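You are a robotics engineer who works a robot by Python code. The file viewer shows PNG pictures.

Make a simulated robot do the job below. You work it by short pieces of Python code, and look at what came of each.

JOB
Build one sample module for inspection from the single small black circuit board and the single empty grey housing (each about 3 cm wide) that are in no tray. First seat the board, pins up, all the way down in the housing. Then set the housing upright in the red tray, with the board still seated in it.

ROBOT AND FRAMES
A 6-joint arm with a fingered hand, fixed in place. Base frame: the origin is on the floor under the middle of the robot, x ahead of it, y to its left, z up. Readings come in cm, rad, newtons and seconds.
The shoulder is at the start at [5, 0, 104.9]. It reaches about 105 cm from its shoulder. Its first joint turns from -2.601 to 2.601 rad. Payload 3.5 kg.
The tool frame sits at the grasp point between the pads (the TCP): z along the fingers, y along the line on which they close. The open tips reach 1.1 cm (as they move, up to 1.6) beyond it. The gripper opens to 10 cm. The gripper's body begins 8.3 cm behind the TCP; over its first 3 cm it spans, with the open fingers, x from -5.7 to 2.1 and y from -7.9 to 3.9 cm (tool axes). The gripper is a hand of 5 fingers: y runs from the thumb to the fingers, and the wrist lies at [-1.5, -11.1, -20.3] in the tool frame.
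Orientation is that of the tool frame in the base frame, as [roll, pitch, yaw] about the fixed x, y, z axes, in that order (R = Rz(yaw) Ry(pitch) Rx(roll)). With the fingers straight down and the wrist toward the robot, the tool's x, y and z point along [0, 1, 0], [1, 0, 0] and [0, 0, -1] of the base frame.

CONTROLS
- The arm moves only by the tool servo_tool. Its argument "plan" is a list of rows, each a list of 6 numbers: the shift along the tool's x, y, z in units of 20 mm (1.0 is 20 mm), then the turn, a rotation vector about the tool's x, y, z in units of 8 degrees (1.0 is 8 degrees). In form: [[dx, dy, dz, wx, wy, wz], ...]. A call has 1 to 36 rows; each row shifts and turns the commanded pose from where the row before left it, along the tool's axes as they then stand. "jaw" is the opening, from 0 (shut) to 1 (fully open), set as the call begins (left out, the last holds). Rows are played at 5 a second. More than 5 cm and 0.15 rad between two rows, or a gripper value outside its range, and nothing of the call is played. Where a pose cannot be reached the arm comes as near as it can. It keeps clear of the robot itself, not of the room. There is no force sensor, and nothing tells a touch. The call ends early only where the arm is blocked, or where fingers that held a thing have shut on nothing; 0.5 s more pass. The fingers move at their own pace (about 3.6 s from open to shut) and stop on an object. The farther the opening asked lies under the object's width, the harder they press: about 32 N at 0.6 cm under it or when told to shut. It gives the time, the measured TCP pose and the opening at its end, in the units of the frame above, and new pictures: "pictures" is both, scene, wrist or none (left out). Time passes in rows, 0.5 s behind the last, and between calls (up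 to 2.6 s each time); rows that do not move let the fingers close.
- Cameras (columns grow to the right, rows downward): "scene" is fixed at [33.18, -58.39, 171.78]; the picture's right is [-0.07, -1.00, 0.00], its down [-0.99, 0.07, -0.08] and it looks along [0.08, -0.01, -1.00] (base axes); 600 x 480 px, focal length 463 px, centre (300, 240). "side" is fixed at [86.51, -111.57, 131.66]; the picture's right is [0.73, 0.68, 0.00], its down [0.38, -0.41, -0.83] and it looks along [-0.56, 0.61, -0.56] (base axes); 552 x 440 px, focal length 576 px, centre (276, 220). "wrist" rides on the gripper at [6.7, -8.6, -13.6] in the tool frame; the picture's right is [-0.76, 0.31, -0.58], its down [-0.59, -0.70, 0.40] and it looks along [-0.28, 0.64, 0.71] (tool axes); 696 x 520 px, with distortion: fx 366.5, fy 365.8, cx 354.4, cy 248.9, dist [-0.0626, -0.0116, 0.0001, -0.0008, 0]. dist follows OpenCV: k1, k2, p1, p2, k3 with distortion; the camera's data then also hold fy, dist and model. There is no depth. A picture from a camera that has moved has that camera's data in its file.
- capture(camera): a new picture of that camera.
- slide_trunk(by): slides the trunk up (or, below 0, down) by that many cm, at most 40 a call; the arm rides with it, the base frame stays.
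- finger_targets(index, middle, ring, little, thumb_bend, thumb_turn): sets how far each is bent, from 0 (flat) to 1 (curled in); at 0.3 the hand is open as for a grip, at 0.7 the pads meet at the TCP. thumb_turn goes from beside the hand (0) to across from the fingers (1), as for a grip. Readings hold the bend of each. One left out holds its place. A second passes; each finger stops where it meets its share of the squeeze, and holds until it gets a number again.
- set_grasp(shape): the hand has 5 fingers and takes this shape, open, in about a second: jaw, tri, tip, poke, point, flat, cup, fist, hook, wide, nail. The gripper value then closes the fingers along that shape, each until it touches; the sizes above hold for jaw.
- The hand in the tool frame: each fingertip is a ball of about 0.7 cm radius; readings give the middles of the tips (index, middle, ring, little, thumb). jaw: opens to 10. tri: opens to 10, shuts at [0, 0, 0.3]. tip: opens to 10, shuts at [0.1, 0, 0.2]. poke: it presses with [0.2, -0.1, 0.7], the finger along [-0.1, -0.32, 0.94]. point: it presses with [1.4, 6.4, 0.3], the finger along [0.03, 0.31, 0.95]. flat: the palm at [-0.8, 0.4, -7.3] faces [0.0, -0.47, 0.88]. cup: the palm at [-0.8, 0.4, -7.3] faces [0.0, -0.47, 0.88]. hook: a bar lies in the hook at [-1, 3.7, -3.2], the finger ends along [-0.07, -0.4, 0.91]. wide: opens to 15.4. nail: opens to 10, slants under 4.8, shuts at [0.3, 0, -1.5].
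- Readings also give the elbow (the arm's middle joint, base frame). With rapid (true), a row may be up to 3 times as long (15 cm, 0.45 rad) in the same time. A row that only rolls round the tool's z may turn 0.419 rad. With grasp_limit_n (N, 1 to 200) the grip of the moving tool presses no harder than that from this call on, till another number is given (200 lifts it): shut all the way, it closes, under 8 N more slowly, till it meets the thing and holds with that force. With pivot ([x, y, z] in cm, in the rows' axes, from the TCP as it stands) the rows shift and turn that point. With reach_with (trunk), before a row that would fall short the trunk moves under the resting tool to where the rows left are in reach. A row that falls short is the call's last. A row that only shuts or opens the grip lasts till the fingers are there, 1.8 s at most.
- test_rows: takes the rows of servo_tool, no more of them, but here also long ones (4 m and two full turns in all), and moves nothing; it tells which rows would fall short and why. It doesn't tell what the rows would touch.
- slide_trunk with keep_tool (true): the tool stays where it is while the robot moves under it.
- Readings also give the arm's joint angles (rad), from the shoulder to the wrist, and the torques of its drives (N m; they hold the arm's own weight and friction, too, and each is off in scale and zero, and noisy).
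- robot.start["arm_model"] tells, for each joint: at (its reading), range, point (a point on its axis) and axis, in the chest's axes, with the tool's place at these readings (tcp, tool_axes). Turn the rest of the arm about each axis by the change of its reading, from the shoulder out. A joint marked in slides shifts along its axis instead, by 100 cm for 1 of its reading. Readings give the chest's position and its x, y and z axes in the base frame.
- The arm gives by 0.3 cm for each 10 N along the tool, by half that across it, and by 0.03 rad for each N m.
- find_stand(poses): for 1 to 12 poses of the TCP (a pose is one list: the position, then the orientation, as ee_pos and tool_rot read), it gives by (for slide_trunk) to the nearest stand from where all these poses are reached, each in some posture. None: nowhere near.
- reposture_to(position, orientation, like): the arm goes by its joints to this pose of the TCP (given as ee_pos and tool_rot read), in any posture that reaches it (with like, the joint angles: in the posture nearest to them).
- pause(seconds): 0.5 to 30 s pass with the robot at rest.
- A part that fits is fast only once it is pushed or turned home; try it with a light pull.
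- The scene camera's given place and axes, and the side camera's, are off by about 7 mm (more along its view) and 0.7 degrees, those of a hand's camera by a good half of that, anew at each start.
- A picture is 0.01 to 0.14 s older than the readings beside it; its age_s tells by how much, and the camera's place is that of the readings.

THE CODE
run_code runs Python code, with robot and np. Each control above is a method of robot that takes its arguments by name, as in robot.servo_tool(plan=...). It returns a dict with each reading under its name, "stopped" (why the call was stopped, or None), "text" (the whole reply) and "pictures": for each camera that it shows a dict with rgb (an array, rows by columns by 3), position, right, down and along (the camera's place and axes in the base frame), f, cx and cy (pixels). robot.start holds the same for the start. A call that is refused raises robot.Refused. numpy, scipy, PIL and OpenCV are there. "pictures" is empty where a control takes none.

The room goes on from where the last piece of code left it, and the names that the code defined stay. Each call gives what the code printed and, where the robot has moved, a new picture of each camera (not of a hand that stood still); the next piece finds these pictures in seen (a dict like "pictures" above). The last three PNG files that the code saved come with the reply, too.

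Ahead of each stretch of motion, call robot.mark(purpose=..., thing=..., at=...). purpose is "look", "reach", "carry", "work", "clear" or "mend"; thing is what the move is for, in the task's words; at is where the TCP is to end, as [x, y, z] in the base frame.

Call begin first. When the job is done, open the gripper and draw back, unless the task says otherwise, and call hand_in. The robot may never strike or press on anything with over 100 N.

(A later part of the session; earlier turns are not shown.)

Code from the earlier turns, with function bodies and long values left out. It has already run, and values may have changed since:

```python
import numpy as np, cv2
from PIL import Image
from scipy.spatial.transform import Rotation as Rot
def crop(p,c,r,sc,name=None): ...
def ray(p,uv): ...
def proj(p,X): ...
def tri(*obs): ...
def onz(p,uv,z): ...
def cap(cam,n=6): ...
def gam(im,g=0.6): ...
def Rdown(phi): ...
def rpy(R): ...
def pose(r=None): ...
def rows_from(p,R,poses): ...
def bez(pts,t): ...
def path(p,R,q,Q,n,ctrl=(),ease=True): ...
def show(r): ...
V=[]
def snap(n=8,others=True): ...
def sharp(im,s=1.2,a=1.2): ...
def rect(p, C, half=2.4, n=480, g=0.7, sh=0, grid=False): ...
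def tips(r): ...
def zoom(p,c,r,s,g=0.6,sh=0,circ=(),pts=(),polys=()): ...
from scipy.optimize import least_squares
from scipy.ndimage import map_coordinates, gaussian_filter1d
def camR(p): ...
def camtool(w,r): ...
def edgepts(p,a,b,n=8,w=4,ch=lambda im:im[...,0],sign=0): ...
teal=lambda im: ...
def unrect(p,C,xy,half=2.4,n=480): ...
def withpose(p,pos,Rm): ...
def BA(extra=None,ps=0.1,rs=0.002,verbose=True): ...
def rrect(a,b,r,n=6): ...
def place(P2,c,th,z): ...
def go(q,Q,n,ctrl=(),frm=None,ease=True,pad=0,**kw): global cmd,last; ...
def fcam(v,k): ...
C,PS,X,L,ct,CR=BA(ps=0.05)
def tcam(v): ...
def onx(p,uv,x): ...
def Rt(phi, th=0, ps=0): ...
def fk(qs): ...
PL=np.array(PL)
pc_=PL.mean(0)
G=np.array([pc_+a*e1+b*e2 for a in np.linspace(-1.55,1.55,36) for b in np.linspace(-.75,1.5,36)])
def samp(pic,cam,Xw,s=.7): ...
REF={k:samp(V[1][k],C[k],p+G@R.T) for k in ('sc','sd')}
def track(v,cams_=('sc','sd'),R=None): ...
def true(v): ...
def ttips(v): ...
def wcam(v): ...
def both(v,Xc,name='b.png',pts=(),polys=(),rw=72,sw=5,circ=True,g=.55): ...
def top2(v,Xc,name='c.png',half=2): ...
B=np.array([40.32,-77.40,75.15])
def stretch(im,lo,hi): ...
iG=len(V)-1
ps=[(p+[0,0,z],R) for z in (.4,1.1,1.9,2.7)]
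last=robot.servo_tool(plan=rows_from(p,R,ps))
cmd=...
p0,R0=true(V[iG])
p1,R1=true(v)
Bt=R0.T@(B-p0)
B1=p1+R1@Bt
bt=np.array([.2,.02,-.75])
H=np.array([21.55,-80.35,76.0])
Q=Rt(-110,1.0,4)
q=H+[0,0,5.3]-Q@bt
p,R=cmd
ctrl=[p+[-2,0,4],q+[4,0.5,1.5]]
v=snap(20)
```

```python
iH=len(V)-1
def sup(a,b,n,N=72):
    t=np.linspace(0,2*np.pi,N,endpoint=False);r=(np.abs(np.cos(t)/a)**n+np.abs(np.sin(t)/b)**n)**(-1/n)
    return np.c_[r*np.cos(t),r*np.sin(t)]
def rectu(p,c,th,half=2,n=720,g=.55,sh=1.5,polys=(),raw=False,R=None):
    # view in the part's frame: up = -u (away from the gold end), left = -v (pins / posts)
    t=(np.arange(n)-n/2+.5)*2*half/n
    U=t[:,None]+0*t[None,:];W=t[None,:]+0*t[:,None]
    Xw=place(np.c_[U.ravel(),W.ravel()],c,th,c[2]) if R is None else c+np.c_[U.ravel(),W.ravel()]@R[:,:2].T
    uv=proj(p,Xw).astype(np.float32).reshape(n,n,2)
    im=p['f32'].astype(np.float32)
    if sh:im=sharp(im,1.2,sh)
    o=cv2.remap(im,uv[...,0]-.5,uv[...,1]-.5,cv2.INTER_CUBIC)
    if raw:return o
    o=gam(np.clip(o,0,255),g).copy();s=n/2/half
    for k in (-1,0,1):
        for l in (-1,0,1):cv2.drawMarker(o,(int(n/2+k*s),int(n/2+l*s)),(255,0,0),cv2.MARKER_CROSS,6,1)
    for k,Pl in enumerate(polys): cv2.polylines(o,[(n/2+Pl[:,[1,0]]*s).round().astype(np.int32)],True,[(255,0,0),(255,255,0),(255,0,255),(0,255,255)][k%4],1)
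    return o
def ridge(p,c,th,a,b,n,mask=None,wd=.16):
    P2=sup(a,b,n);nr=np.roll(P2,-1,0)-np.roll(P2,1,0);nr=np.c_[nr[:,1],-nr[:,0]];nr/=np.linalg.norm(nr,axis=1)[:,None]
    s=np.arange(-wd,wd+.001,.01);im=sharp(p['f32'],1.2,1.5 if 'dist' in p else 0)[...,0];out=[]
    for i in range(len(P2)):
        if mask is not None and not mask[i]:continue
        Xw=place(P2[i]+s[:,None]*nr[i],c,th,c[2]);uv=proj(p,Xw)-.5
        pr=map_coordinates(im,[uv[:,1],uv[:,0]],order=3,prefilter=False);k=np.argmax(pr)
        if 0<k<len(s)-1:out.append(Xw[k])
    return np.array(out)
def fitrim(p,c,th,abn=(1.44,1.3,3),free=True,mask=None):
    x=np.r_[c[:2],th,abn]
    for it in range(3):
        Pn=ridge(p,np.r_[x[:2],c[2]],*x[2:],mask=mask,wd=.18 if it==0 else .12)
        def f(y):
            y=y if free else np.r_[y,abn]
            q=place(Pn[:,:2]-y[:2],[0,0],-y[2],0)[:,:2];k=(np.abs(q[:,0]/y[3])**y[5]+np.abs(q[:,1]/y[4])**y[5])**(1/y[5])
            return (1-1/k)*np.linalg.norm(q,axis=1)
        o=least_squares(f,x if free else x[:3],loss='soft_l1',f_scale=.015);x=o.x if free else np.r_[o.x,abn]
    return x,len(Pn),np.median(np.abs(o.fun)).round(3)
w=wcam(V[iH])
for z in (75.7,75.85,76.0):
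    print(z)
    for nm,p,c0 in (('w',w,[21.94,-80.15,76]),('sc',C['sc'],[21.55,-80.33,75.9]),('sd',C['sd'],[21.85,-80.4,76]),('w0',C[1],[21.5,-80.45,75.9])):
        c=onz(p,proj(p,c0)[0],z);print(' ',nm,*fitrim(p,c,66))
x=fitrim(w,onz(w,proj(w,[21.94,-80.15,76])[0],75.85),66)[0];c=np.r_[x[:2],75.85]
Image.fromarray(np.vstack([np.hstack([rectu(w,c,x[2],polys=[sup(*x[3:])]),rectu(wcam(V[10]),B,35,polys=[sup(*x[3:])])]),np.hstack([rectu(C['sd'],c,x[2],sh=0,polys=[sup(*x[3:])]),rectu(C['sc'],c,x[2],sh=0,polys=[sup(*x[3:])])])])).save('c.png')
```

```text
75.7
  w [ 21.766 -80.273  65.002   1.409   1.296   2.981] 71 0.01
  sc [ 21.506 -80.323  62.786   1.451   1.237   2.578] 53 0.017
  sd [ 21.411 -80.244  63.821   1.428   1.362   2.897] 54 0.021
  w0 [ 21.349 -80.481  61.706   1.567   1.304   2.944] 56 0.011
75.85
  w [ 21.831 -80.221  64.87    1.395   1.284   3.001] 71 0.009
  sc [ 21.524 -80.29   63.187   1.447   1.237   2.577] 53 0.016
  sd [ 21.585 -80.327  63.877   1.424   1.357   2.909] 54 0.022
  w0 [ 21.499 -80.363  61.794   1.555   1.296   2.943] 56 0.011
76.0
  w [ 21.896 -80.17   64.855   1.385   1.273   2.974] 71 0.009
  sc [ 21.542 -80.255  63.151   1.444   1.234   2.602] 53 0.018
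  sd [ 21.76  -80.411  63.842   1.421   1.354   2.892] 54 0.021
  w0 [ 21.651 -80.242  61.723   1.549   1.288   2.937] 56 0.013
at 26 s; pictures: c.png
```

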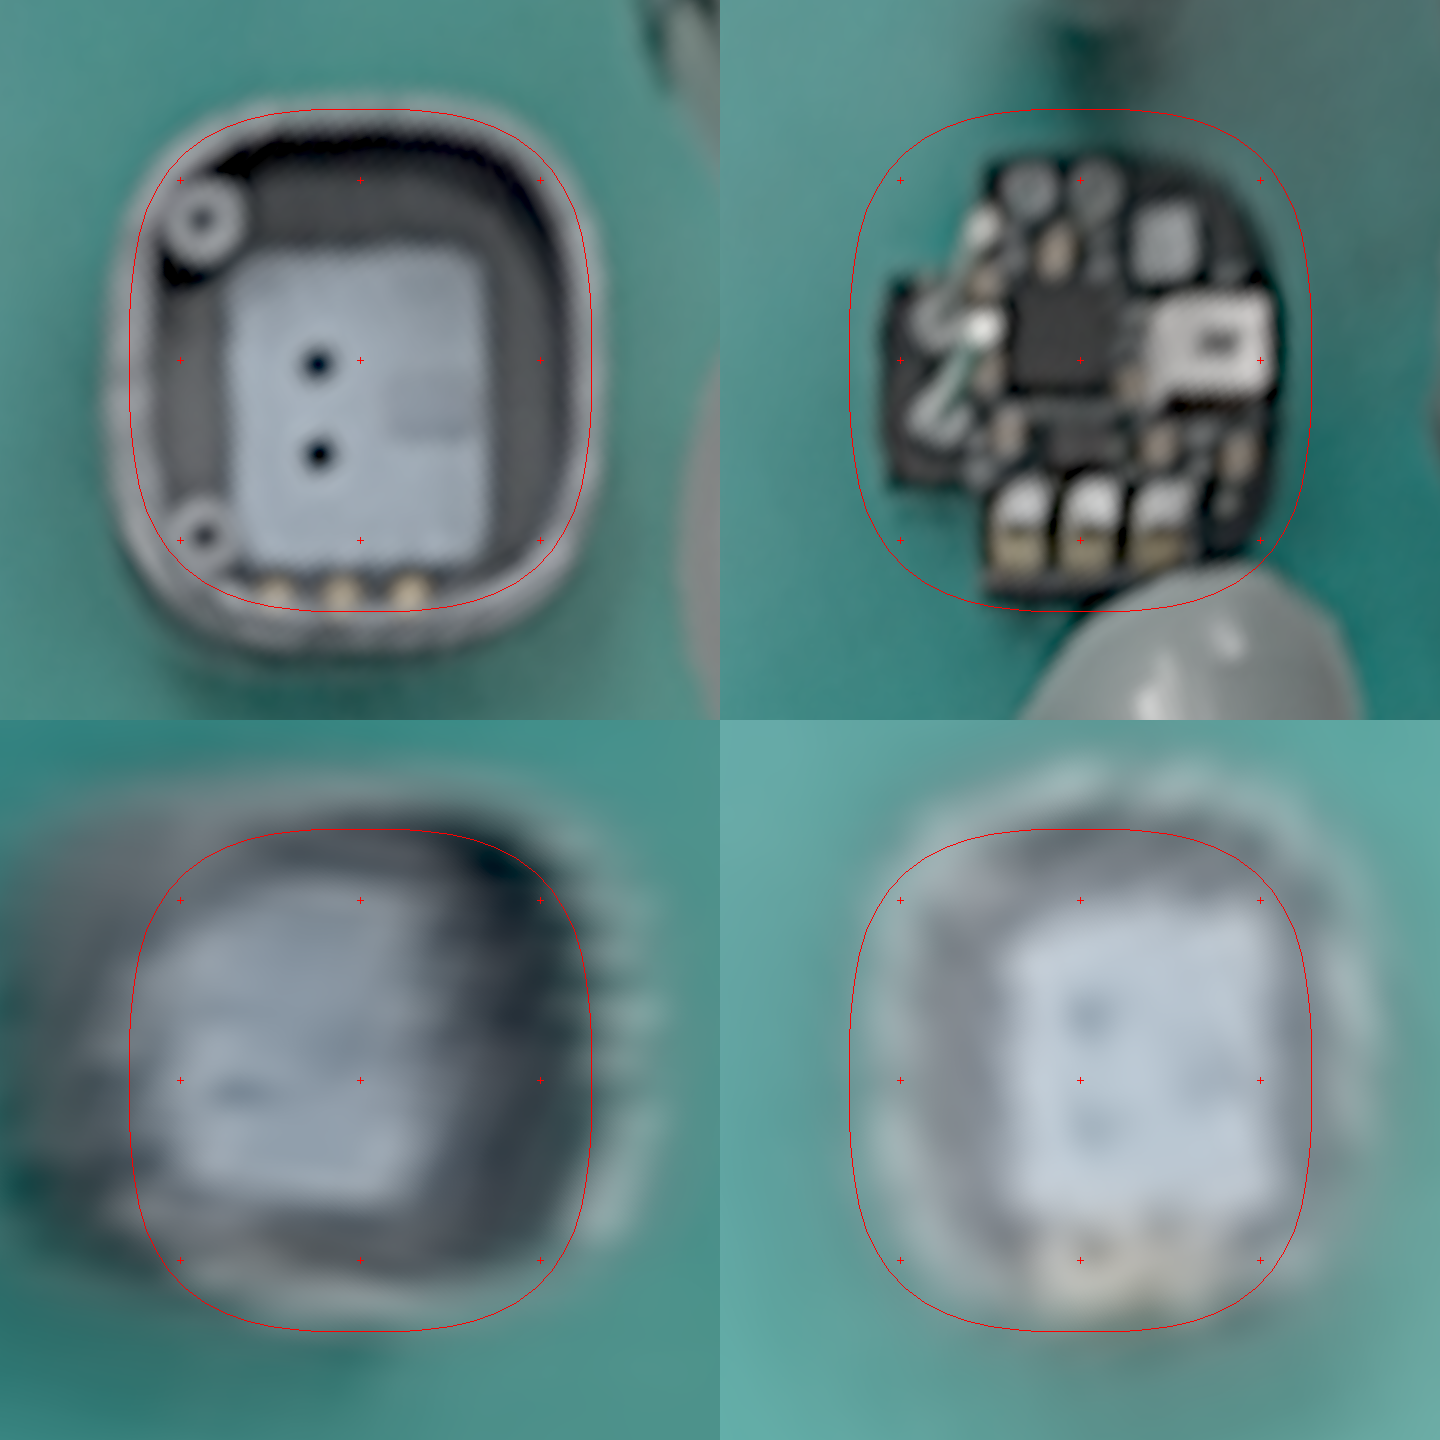

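```python
RIM=sup(1.395,1.284,3.0);CAV=sup(1.32,1.205,3.0)
o=sup(1.23,1.11,3.0,360);BO=[]
for u_,v_ in o:
    if v_<-.54 and abs(u_)>.545: BO.append([np.sign(u_)*.545,-.54])
    else: BO.append([u_,v_])
BO=np.array(BO)
B3=place([.10,.04],B,35,75.15)[0]
p,R=true(V[iH]);c=p+R@bt
Image.fromarray(np.hstack([rectu(wcam(V[10]),B3,35,half=1.6,polys=[BO]),rectu(wcam(V[iH]),c,68,half=1.6,polys=[BO])])).save('c.png')
for k in (10,11):
    p_,R_=true(V[k]);print(R_.T@(B3-p_))
Image.fromarray(zoom(fcam(V[iH],'sd'),(95,262),36,16,g=.6,polys=[place(BO,c,68,c[2]),place(RIM,[21.83,-80.22],65,75.85)])).save('b.png')
```

```text
[ 0.332 -0.086 -0.855]
[ 0.196  0.109 -0.714]
origin 59 226 scale 16
at 26 s; pictures: c.png, b.png
```

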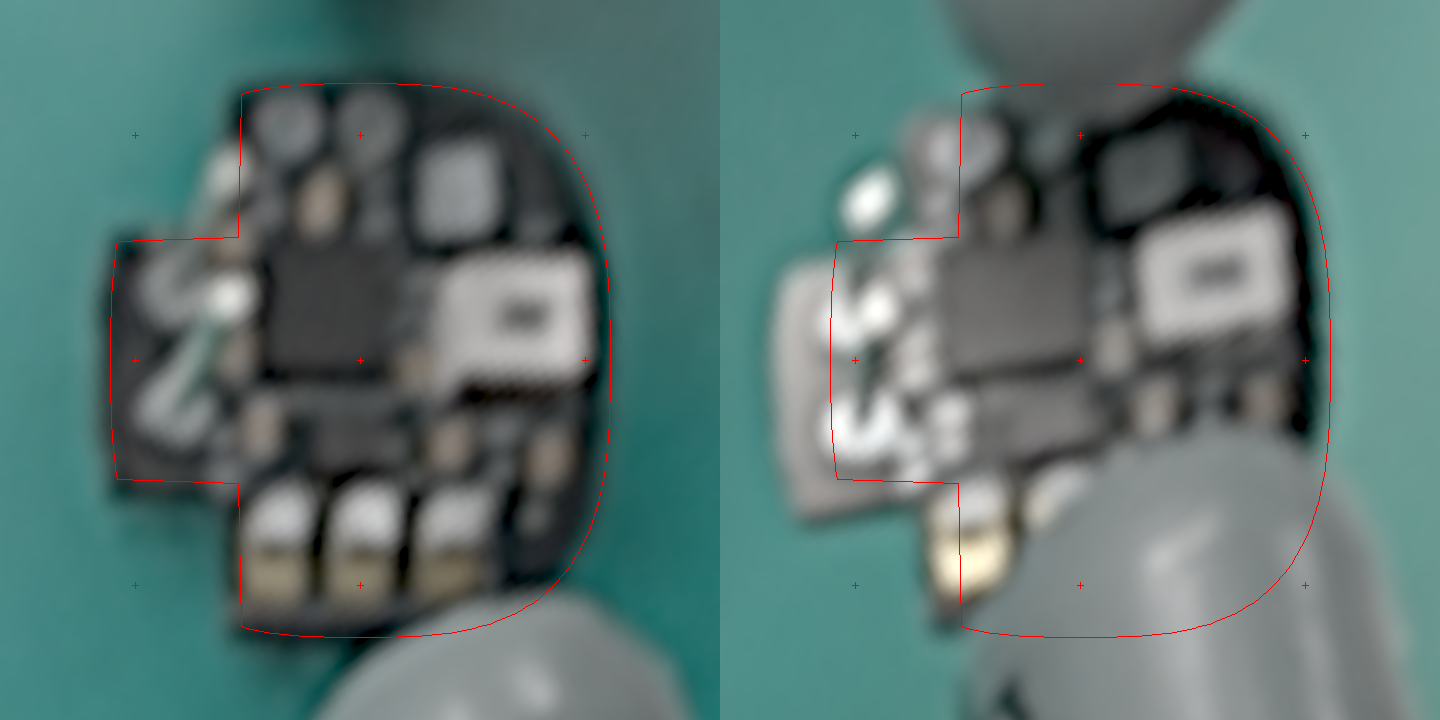

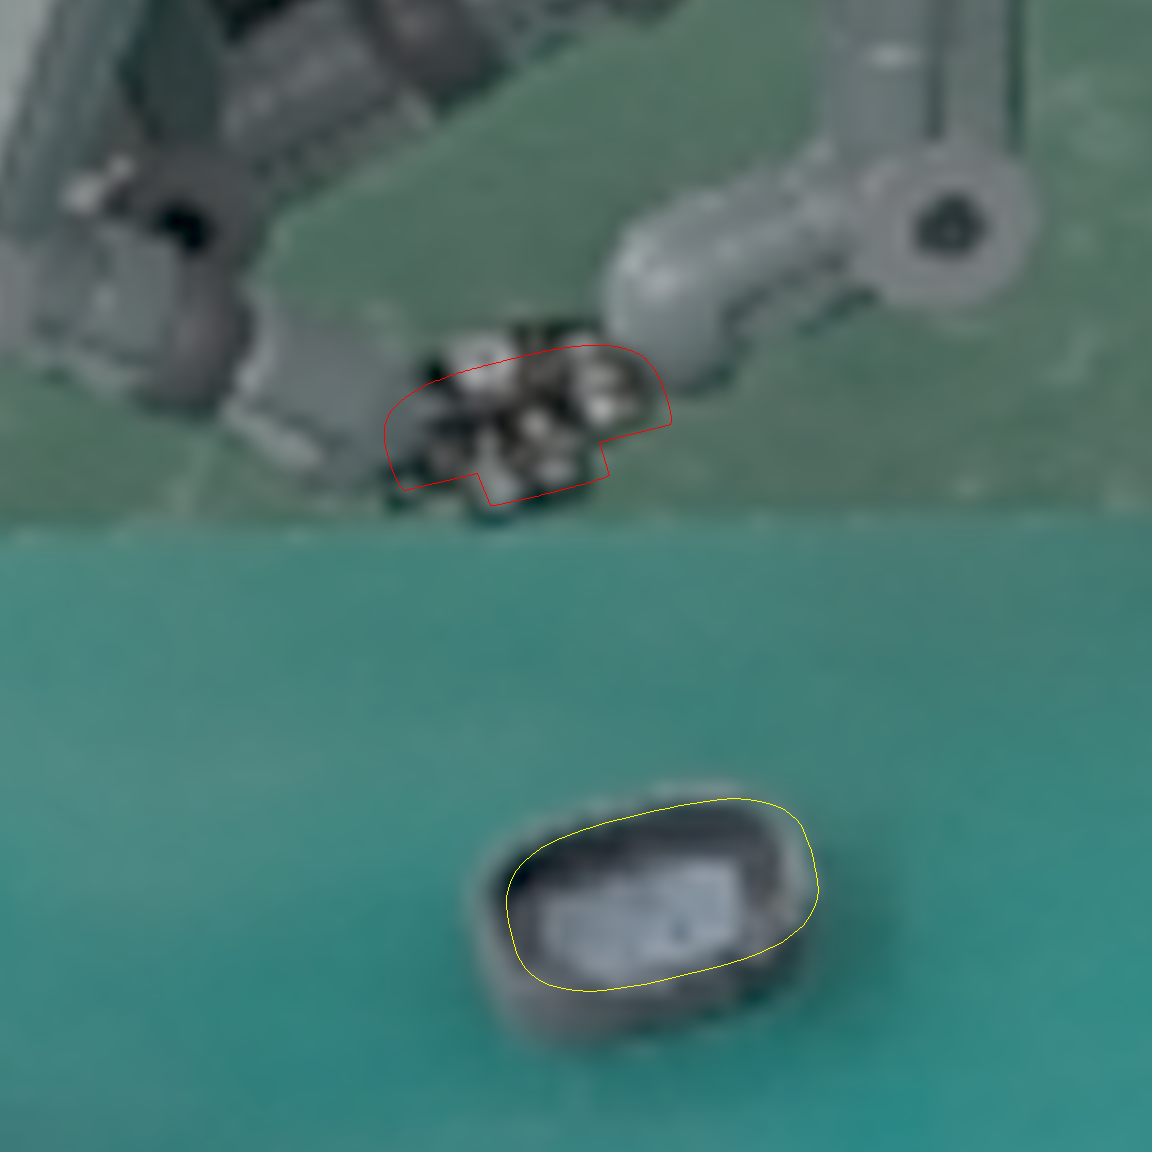

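```python
def unu(p,c,th,xy,half=1.6,n=720,R=None):
    x,y=xy;x%=n;y%=n;s=n/2/half;uv=np.array([(y-n/2)/s,(x-n/2)/s])
    return proj(p,place(uv,c,th,c[2]) if R is None else c+R[:,:2]@uv)[0]
F={'r2':((287,127),.02,(965,152)),'xt':((458,188),.08,(1145,175)),'sq':((520,315),.25,(1217,272)),'pA':((231,297),.71,(876,308)),'pB':((231,172),.71,(868,200)),
'g1':((278,575),0,(970,563)),'c1':((318,205),.06,(1005,212)),'c2':((450,442),.06,(1155,408)),'c3':((552,457),.06,(1265,400)),'c4':((410,372),.06,(1112,342)),'t1':((116,238),0,(783,268)),'t2':((118,482),0,(797,520))}
w10=wcam(V[10]);M={}
for k,(a,h,b) in F.items():
    Xw=onz(w10,unu(w10,B3,35,a),75.15+h);M[k]=np.r_[place(Xw[:2]-B3[:2],[0,0],-35,0)[0,:2],h];print(k,M[k])
Rb0=np.array([[0,-1,0],[-1,0,0],[0,0,-1.]]).T
def pnp(obs,zs=.05,z0=-.76):
    t=tcam(V[-1])
    def f(x):
        Rm=Rot.from_rotvec(x[3:]).as_matrix()@Rb0
        return np.r_[np.concatenate([(proj(t,x[:3]+Rm@M[k])[0]-uv)/.4 for k,uv in obs.items()]),((x[:3]+Rm@[-1.23,0,0])[2]-z0)/zs]
    o=least_squares(f,np.r_[bt,0,0,0],loss='soft_l1');print('rms px',(np.sqrt(np.mean(o.fun**2))*.4).round(2),o.x[:3],np.degrees(o.x[3:]))
    return o.x[:3],Rot.from_rotvec(o.x[3:]).as_matrix()@Rb0
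w=wcam(V[iH]);obs={k:unu(w,c,68,f[2]) for k,f in F.items()}
pnp({k:unu(w10,B3,35,f[0]) for k,f in F.items()},10)
pnp(obs,10);bt,Rb=pnp(obs,z0=-.72)
p,R=true(V[iH]);print('board in base',p+R@bt,np.degrees(rpy(R@Rb)))
def bout(v,bt,Rb,d=0):
    p,R=true(v);return p+d+(bt+np.c_[BO,np.zeros(len(BO))]@Rb.T)@R.T
Image.fromarray(np.hstack([zoom(wcam(V[k]),(362,308),40,6,g=.55,sh=1.5,polys=[bout(V[k],bt,Rb)]) for k in (11,12,13)])).save('c.png')
```

```text
r2 [-1.019 -0.332  0.02 ]
xt [-0.698  0.4    0.08 ]
sq [-0.005  0.593  0.25 ]
pA [ 0.279 -0.832  0.71 ]
pB [-0.244 -0.832  0.71 ]
g1 [ 0.956 -0.364  0.   ]
c1 [-0.64  -0.211  0.06 ]
c2 [0.408 0.373 0.06 ]
c3 [0.475 0.824 0.06 ]
c4 [0.099 0.196 0.06 ]
t1 [-0.542 -1.084  0.   ]
t2 [ 0.542 -1.076  0.   ]
rms px 0.0 [ 0.332 -0.086 -0.855] [ 2.885 -3.948  1.957]
rms px 0.52 [ 0.42  -0.08  -0.958] [  7.953 -17.193   1.215]
rms px 0.54 [ 0.39  -0.038 -0.898] [  7.944 -17.231   1.186]
board in base [ 21.745 -80.41   81.463] [13.276 -6.618 67.935]
origin 322 268 scale 6
origin 322 268 scale 6
origin 322 268 scale 6
at 26 s; pictures: c.png
```

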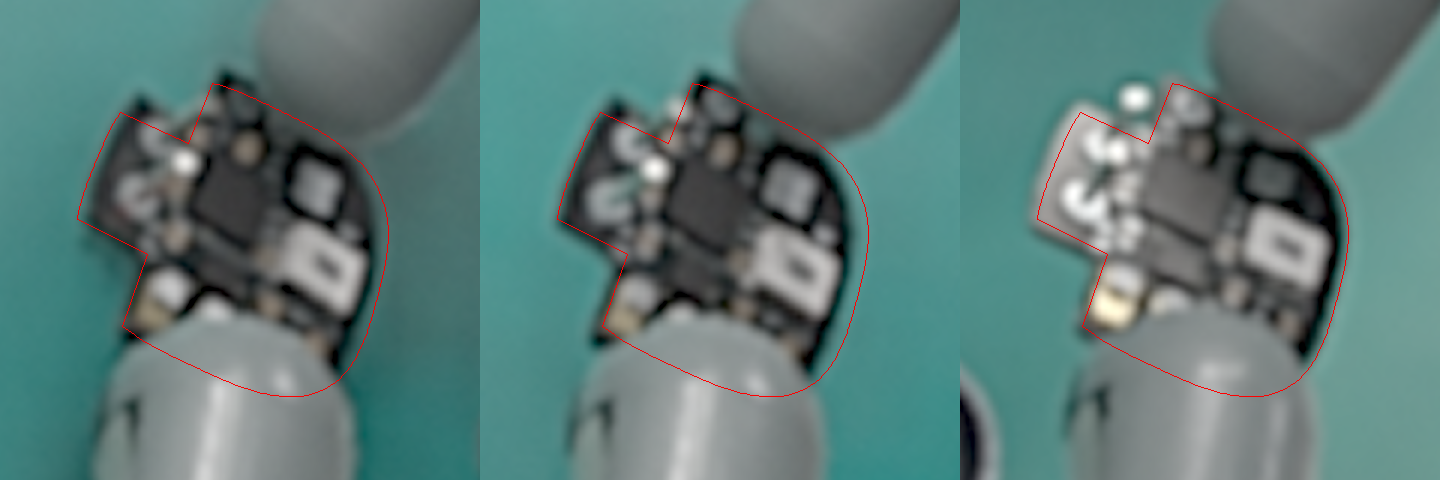

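```python
v=V[iH];p,R=pose(v['r']);v['true']=(p,R)
Hc=np.array([21.56,-80.31,75.85]);uvH=proj(wcam(v),[21.831,-80.221,75.85])[0]
def track1(v,k):
    p,R=pose(v['r']);cm=C[k];E=np.stack([cm['right'],cm['down']],1)
    f=lambda d:samp(v[k],cm,p+E@d+G@R.T)-REF[k]
    best=min(((np.mean(np.abs(f(np.array([a,b])))),a,b) for a in np.arange(-.5,.51,.1) for b in np.arange(-.5,.51,.1)))
    o=least_squares(f,np.array(best[1:])+1e-3,jac='3-point',loss='soft_l1',f_scale=.3)
    return proj(cm,p+E@o.x+R@pc_)[0],np.sqrt(np.mean(o.fun**2))
uvp,e=track1(v,'sc');print(uvp,e)
sqsd=np.array([59+485/16,226+362/16])
def solve(use):
    def f(d):
        r=[(proj(withpose(v['w'],p+d+R@ct,R@CR),Hc)[0]-uvH)/.5,d/.3]
        if 'sc' in use:r.append((proj(C['sc'],p+d+R@pc_)[0]-uvp)/.3)
        if 'sd' in use:r.append((proj(C['sd'],p+d+R@(bt+Rb@M['sq']))[0]-sqsd)/.3)
        return np.concatenate(r)
    o=least_squares(f,np.zeros(3));print(use,o.x,o.fun);return o.x
solve(['sc']);solve(['sd']);d=solve(['sc','sd'])
Image.fromarray(np.hstack([zoom(fcam(v,'sd'),(95,266),30,12,g=.6,polys=[bout(v,bt,Rb,d),place(RIM,Hc,65,75.85)]),zoom(fcam(v,'sd'),(88,180),30,12,g=.6,pts=list(p+d+PL@R.T))])).save('b.png')
for k in (10,11,12):
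    u_,e=track1(V[k],'sc');p_,R_=pose(V[k]['r']);Xp=p_+R_@pc_;print(k,onz(C['sc'],u_,Xp[2])-Xp+p_,e)
```

```text
[420.135 343.274] 0.3385101
['sc'] [-0.333 -0.131 -0.125] [-0.269 -0.088 -1.109 -0.436 -0.415 -0.003 -0.679]
['sd'] [-0.315 -0.127 -0.124] [ 0.35  -0.115 -1.05  -0.423 -0.414 -0.364 -0.358]
['sc', 'sd'] [-0.331 -0.129 -0.138] [-0.011 -0.263 -1.105 -0.431 -0.459 -0.1   -0.741 -0.564 -0.237]
origin 65 236 scale 12
origin 58 150 scale 12
10 [ 39.943 -77.146  74.28 ] 0.3315066
11 [ 40.006 -77.128  74.42 ] 0.34340236
12 [ 39.935 -77.168  77.09 ] 0.33109337
at 26 s; pictures: b.png
```

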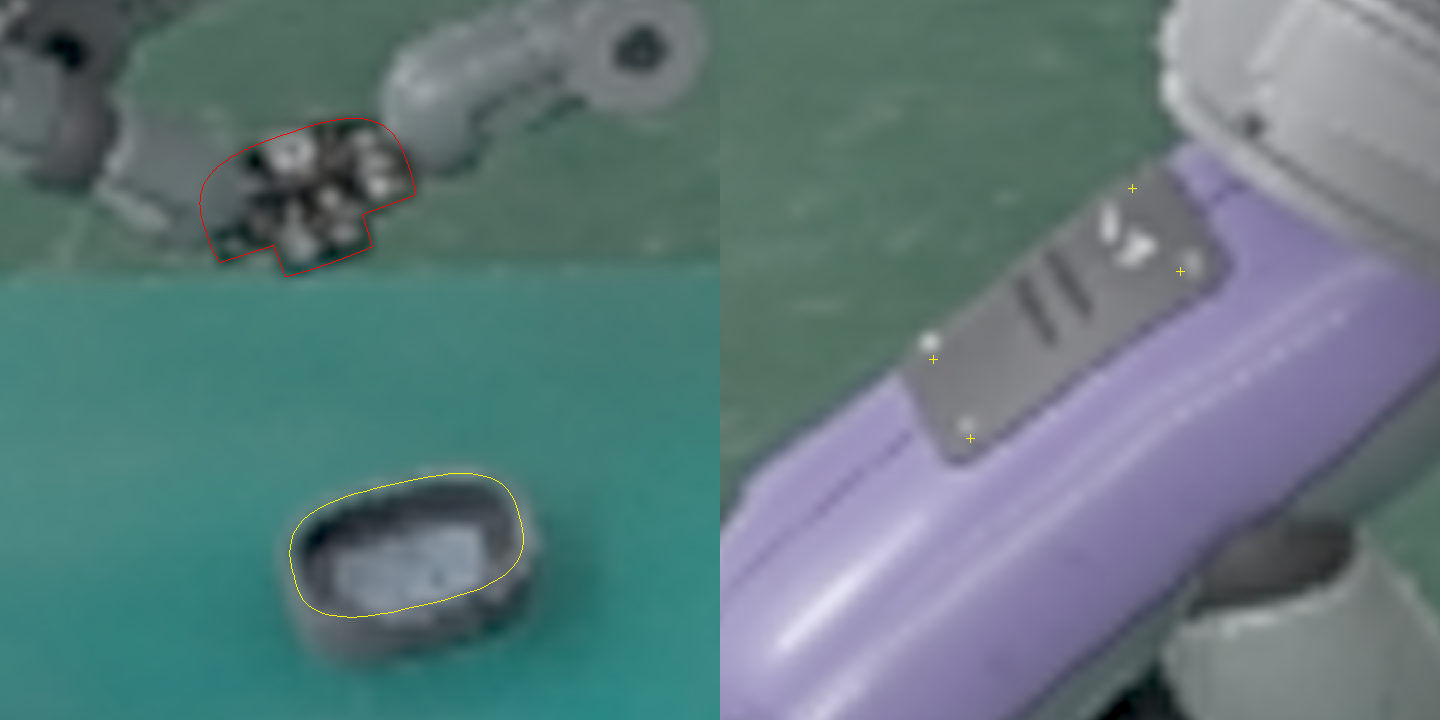

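```python
Hcmd=np.array([21.88,-80.13,75.96])
def headfix(th,ps_,want=65.2):
    ph=-112
    for i in range(4):
        u=(Rt(ph,th,ps_)@Rb)[:,0];ph+=want-np.degrees(np.arctan2(u[1],u[0]))
    return Rt(ph,th,ps_)
Q=headfix(3,9);print(np.degrees(rpy(Q@Rb)))
q=Hcmd+[0,0,.8]-Q@bt
go(q,Q,7,ctrl=[q+[0,0,2]],frm=cmd)
v=snap(20);v['true']=pose()
p,R=pose();print(p+R@bt)
Hn=Hcmd+(p-cmd[0])
both(v,Hn,circ=False,polys=[bout(v,bt,Rb),place(RIM,Hn,65.2,Hn[2])],rw=60,sw=6)
Image.fromarray(np.hstack([rectu(wcam(v),Hn,65.2,polys=[RIM]),rectu(wcam(v),p+R@bt,0,half=1.6,polys=[BO],R=R@Rb)])).save('c.png')
```

```text
[ 8.278 -4.922 65.2  ]
t : 27.3
stopped : None
ee_pos : [21.5, -79.87, 75.75]
tool_rot : [3.088, -0.156, -0.405]
finger_gap : 1.56
shape : nail
bend : [0.73, 1.0, 1.0, 1.0, 0.47, 1.0]
fingertips : [[0.39, 1.49, -1.31], [-0.78, -1.59, -4.6], [-2.33, -1.91, -5.32], [-3.18, -1.67, -6.2], [0.31, -1.7, -1.5]]
joint angles : [1.319, 1.429, 0.0, 0.218, -0.422, -0.819, 0.908]
joint torques : [0.8, 17.44, 0.14, -3.56, -0.29, 0.81, -0.01]
chest position : [0.1, -0.14, 104.85]
meas-cmd [-0.12   0.241 -0.065] [-0.     0.001 -0.   ]
[ 21.76  -79.888  76.695]
origin 298 254 scale 6
origin 72 245 scale 12
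at 27 s; pictures: scene, wrist, side, b.png, c.png
```

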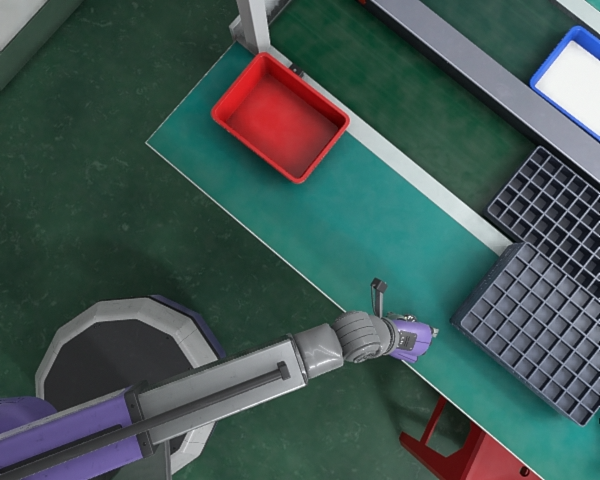

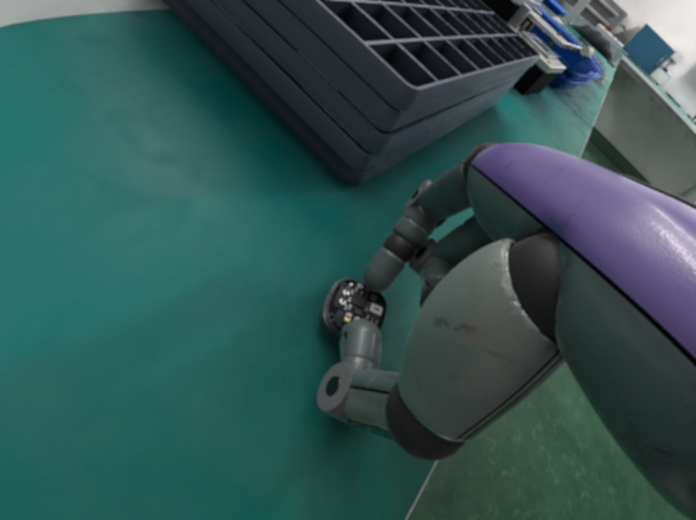

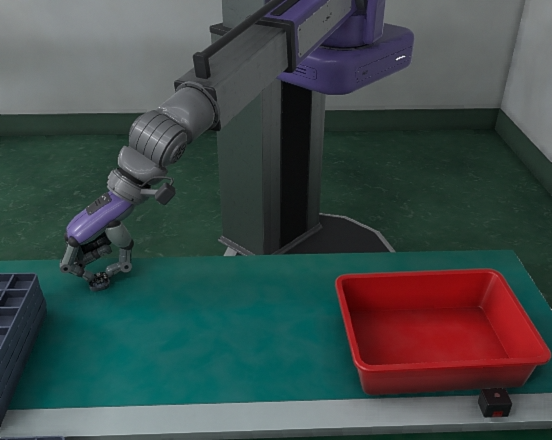

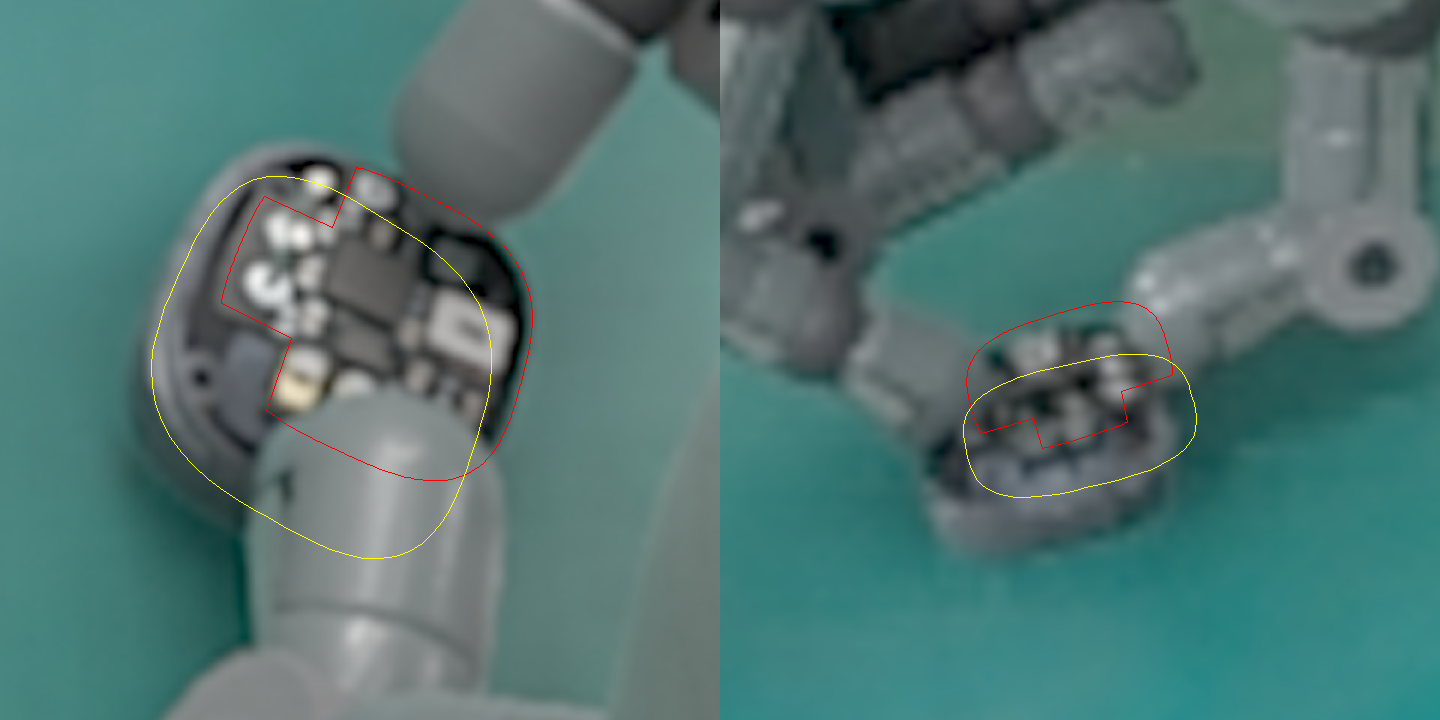

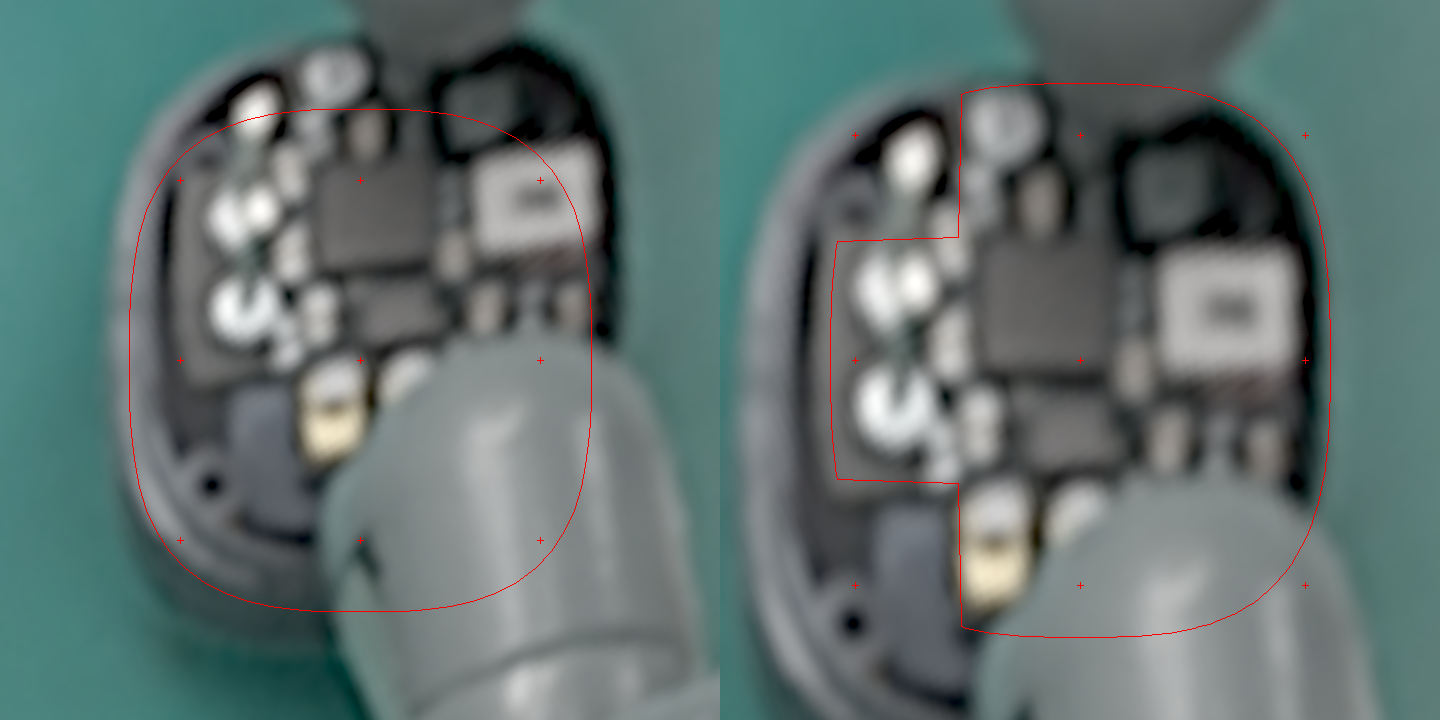

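```python
v=V[iH];p,R=pose(v['r']);v['true']=(p+d,R);w=wcam(v)
wo=withpose(v['w'],p+R@ct,R@CR);c0=np.array([21.831,-80.221,75.85])
POST=np.array([onz(w,unu(wo,c0,64.87,xy,2),75.66) for xy in ((203,219),(206,536))]);print(place(POST[:,:2]-Hc[:2],[0,0],-65.2,0))
def darkc(pic,uv,r):
    im=cv2.GaussianBlur(pic['f32'][...,0],(0,0),r);x,y=int(uv[0]),int(uv[1])
    s=im[y-3:y+4,x-3:x+4];j,i=np.unravel_index(np.argmin(s),s.shape);y+=j-3;x+=i-3
    f=lambda a,b,c:(a-c)/(2*(a-2*b+c))
    return np.array([x+.5+f(*im[y,x-1:x+2]),y+.5+f(*im[y-1:y+2,x])])
dw=darkc(v['w'],(332,386),3);ds=darkc(v['sd'],(118.3,240),1.1)
Xd,e=tri((w,dw),(C['sd'],ds));DT=R.T@(Xd-p-d);print('disc',DT,e);offd=ds-proj(C['sd'],Xd)[0]
offp=uvp-proj(C['sc'],p+d+R@pc_)[0]
def locate(v,postuv,dsg):
    p,R=pose(v['r']);up,e=track1(v,'sc');ds=darkc(v['sd'],dsg,1.1);print('disc w',darkc(v['w'],(332,386),3)-dw,ds,e)
    def f(d):
        w=withpose(v['w'],p+d+R@ct,R@CR)
        return np.concatenate([(proj(w,POST[i])[0]-uv)/.4 for i,uv in postuv.items()]+[(proj(C['sc'],p+d+R@pc_)[0]+offp-up)/.4,(proj(C['sd'],p+d+R@DT)[0]+offd-ds)/.2,(d-[-.3,-.1,-.1])/.2])
    o=least_squares(f,np.zeros(3));print('d',o.x,o.fun);v['true']=(p+o.x,R)
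    rel=p+o.x+R@bt-Hc;print('board - rim centre',rel,'uv',place(rel[:2],[0,0],-65.2,0)[0,:2],np.degrees(rpy(R@Rb)))
    return rel
v=V[-1];w=wcam(v)
rel=locate(v,{0:unu(w,Hn,65.2,(210,160),2),1:unu(w,Hn,65.2,(211,484),2)},(72+653/12,245+263/12))
both(v,Hc,circ=False,polys=[bout(v,bt,Rb),place(RIM,Hc,65.2,Hc[2])],rw=60,sw=6,pts=list(POST))
```

```text
[[-0.878 -0.819  0.   ]
 [ 0.888 -0.813  0.   ]]
disc [ 0.993 -4.147 -2.137] [0.01, 0.01]
disc w [ 0.068 -0.036] [126.502 267.145] 0.33577412
d [-0.164 -0.264 -0.314] [-0.284  0.504  0.183 -0.444 -0.07   0.1    0.074 -0.039  0.68  -0.822
 -1.072]
board - rim centre [0.036 0.157 0.53 ] uv [0.158 0.033] [ 8.327 -4.888 65.18 ]
origin 301 248 scale 6
origin 69 246 scale 12
at 27 s; pictures: b.png
```

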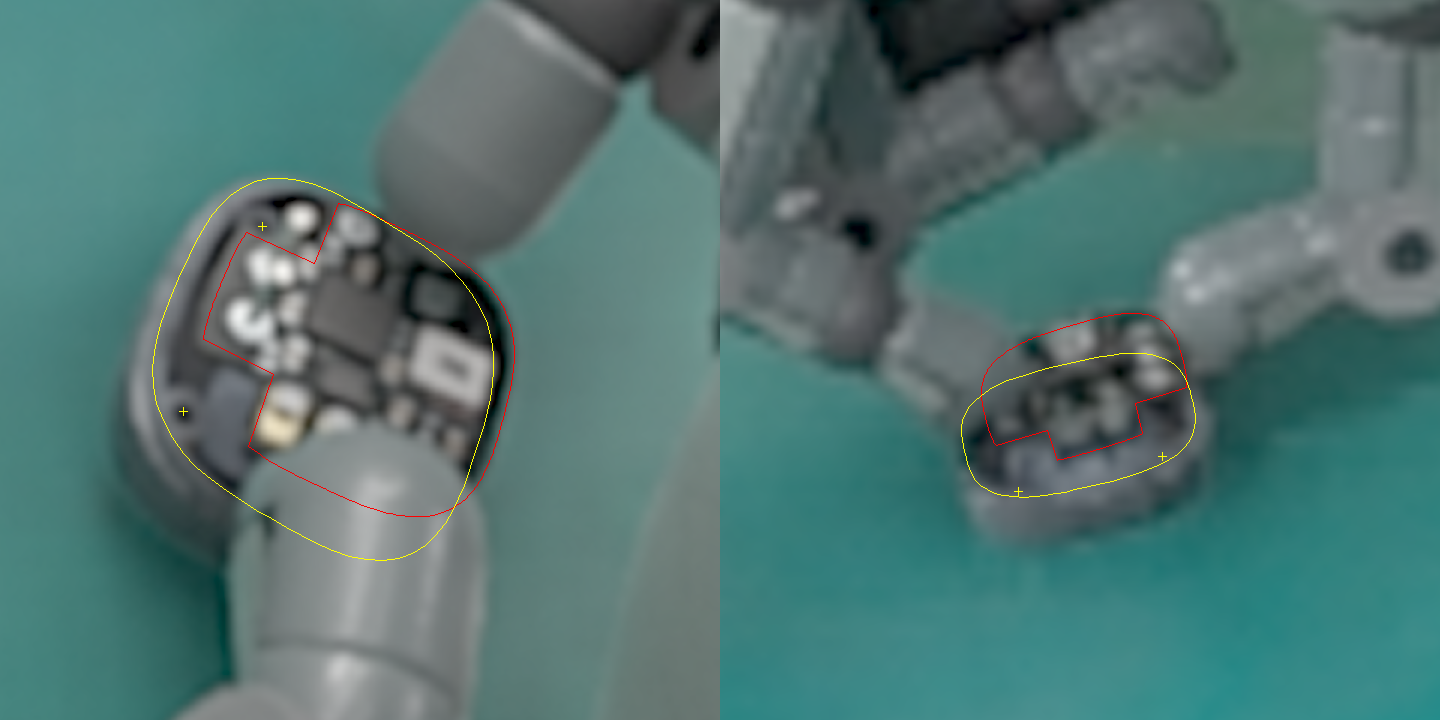

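```python
def step(dv,Q=None,n=1,**kw):
    pv=V[-1];pe=true(pv)[0]+dv
    go(cmd[0]+dv,cmd[1] if Q is None else Q,n,frm=cmd,**kw)
    v=snap(20);v['true']=(pe,pose()[1])
    w=wcam(v);u1=darkc(v['w'],proj(w,POST[1])[0],1.0)
    rel=locate(v,{1:u1},proj(C['sd'],pe+pose()[1]@DT)[0])
    both(v,Hc,circ=False,polys=[bout(v,bt,Rb),place(RIM,Hc,65.2,Hc[2])],rw=45,sw=8,pts=list(POST))
    p,R=true(v)
    Image.fromarray(np.hstack([rectu(wcam(v),Hc,65.2,polys=[RIM]),rectu(wcam(v),p+R@bt,0,half=1.6,polys=[BO],R=R@Rb)])).save('c.png')
    return rel
rel=step(np.array([-0.04,-0.18,-0.15]))
```

```text
t : 27.8
stopped : None
ee_pos : [21.6, -80.26, 75.63]
tool_rot : [3.088, -0.156, -0.405]
finger_gap : 1.57
shape : nail
bend : [0.74, 1.0, 1.0, 1.0, 0.47, 1.0]
fingertips : [[0.33, 1.53, -1.33], [-0.78, -1.59, -4.6], [-2.33, -1.91, -5.32], [-3.18, -1.67, -6.2], [0.23, -1.84, -1.45]]
joint angles : [1.318, 1.428, 0.0, 0.22, -0.422, -0.819, 0.908]
joint torques : [0.0, 17.23, -0.02, -3.57, -0.37, 0.95, 0.05]
chest position : [0.1, -0.14, 104.85]
meas-cmd [ 0.02   0.031 -0.035] [-0.     0.001 -0.   ]
disc w [-0.666  2.479] [126.163 268.241] 0.35136053
d [-0.132 -0.037 -0.248] [-0.311  0.096 -0.275 -0.573  0.072  0.154  0.842  0.315 -0.739]
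board - rim centre [ 0.169 -0.005  0.477] uv [ 0.066 -0.155] [ 8.327 -4.888 65.18 ]
origin 320 266 scale 8
origin 69 246 scale 12
at 28 s; pictures: scene, wrist, side, b.png, c.png
```

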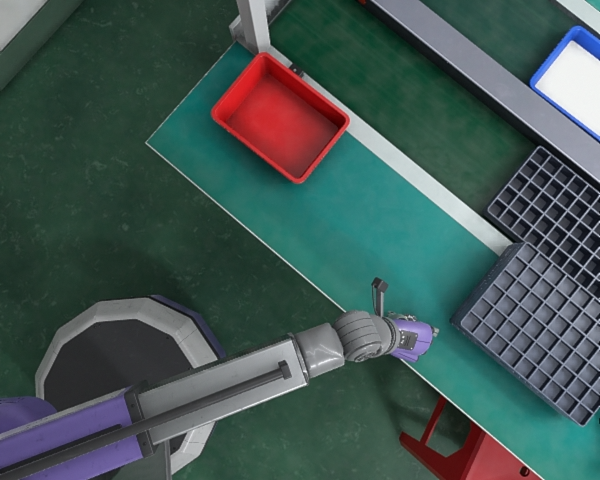

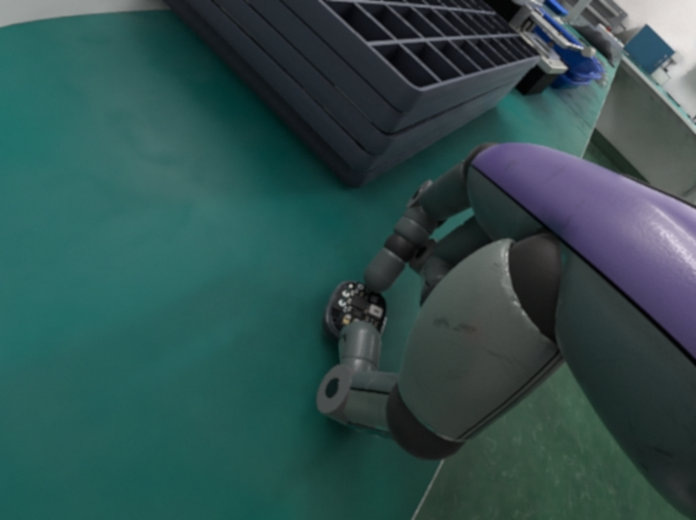

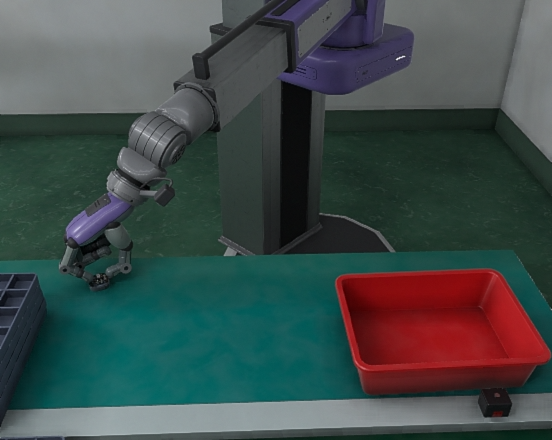

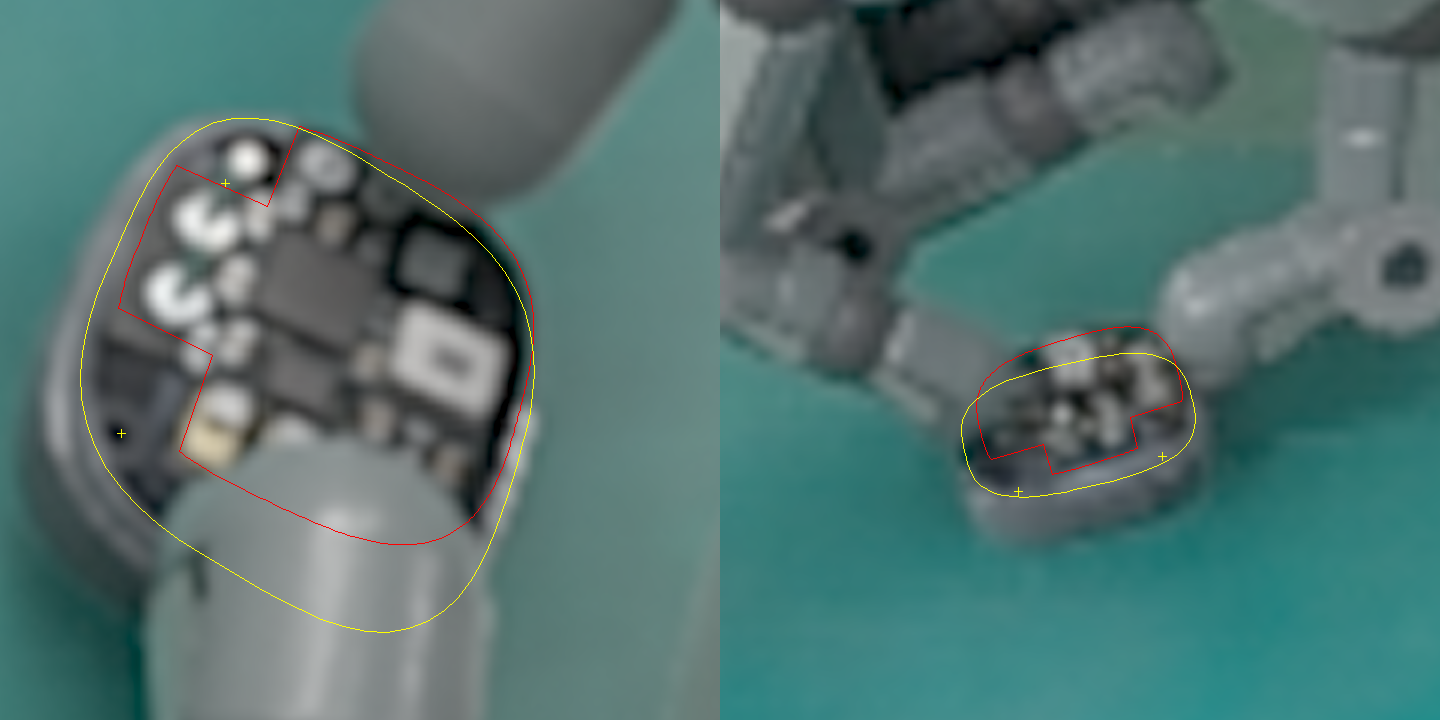

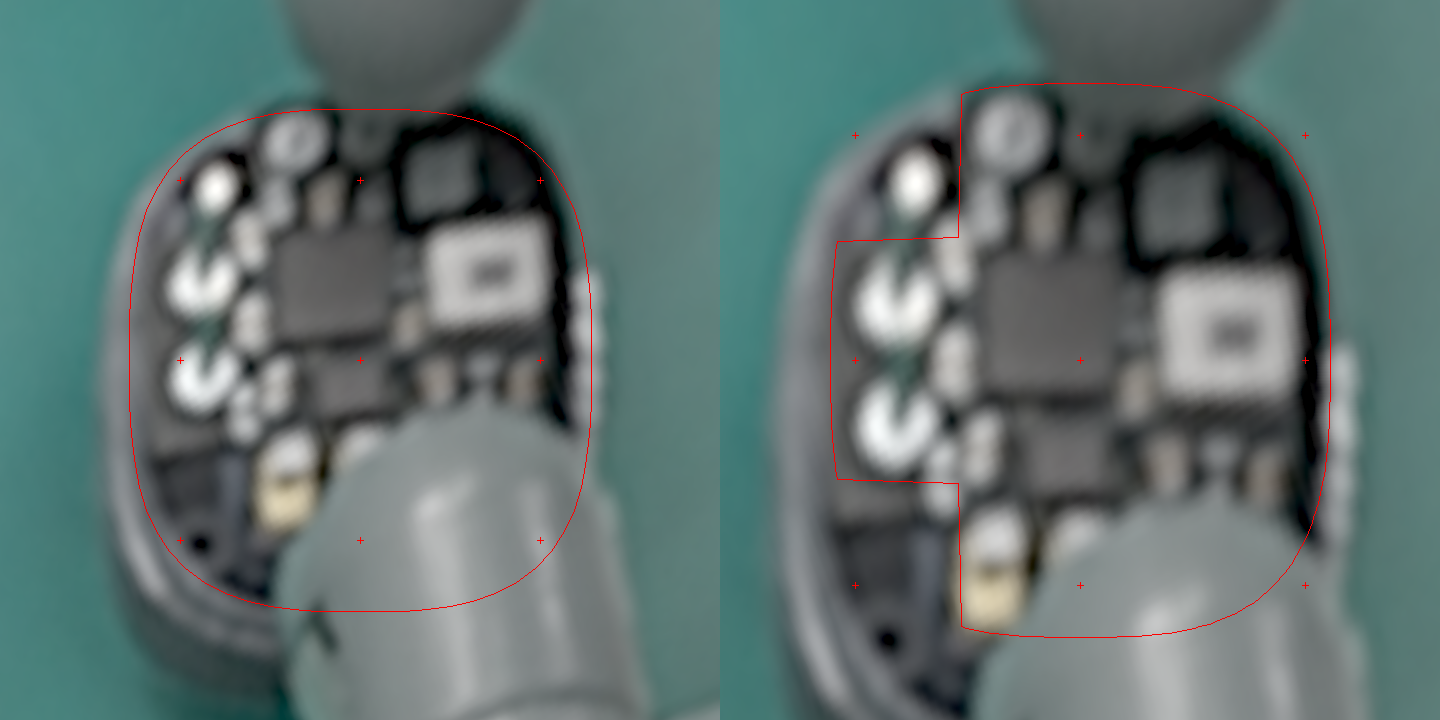

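```python
def shift(a,b,c,r,s=.8,g0=(0,0),ch=None):
    # subpixel shift of the patch round c from picture a to picture b
    f=lambda P:cv2.GaussianBlur(P['f32'],(0,0),s)
    A,Bm=f(a),f(b);rx,ry=(r,r) if np.isscalar(r) else r
    gx,gy=np.meshgrid(np.arange(-rx,rx+1)+c[0]-.5,np.arange(-ry,ry+1)+c[1]-.5)
    def sm(I,d):
        o=np.concatenate([map_coordinates(I[...,k],[gy.ravel()+d[1],gx.ravel()+d[0]],order=1) for k in (ch or range(3))]);o=np.sqrt(o+5);return (o-o.mean())/o.std()
    ref=sm(A,(0,0))
    best=min((np.abs(sm(Bm,(g0[0]+i,g0[1]+j))-ref).mean(),g0[0]+i,g0[1]+j) for i in range(-4,5) for j in range(-4,5))
    o=least_squares(lambda d:sm(Bm,d)-ref,np.array(best[1:])+.01,loss='soft_l1',f_scale=.2);return o.x,np.abs(o.fun).mean().round(2)
def diffs(a,b):
    for nm,k,c,r in (('side hand','sd',(92,218),16),('side housing','sd',(99,288),(12,3)),('scene hand','sc',(414,338),14),('index','w',(382,268),13),('thumbdisc','w',(332,386),16),('board','w',(364,306),10),('stack corner','w',(352,175),14),('stack top','w',(420,80),16),('rim near','w',(326,324),7)):
        print(nm,*shift(a[k],b[k],c,r))
diffs(V[14],V[15])
print(shift(V[13]['w'],V[14]['w'],(382,268),13),shift(V[13]['w'],V[14]['w'],(364,306),10))
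v=V[-1];p,R=true(v);w=wcam(v)
pk={'r2':(1010,133),'xt':(1175,205),'sq':(1232,333),'pB':(917,185),'g1':(993,595),'c1':(1043,215),'c2':(1166,465),'c3':(1266,477),'c4':(1136,392)}
bt,Rb=pnp({k:unu(w,p+R@bt,0,xy,R=R@Rb) for k,xy in pk.items()},z0=-.72)
```

```text
side hand [-0.784  1.297] 0.04
side housing [0.128 0.092] 0.1
scene hand [ 0.822 -0.583] 0.05
index [0.862 0.284] 0.06
thumbdisc [-0.35   1.959] 0.03
board [-0.561  1.654] 0.18
stack corner [1.891 1.185] 0.1
stack top [3.37  1.022] 0.03
rim near [2.719 3.087] 0.19
(array([0.068, 0.036]), np.float32(0.06)) (array([-0.232, -0.148]), np.float32(0.16))
rms px 0.3 [ 0.337 -0.052 -0.818] [  4.919 -17.171   1.383]
at 28 s; pictures: none, as the robot has not moved
```

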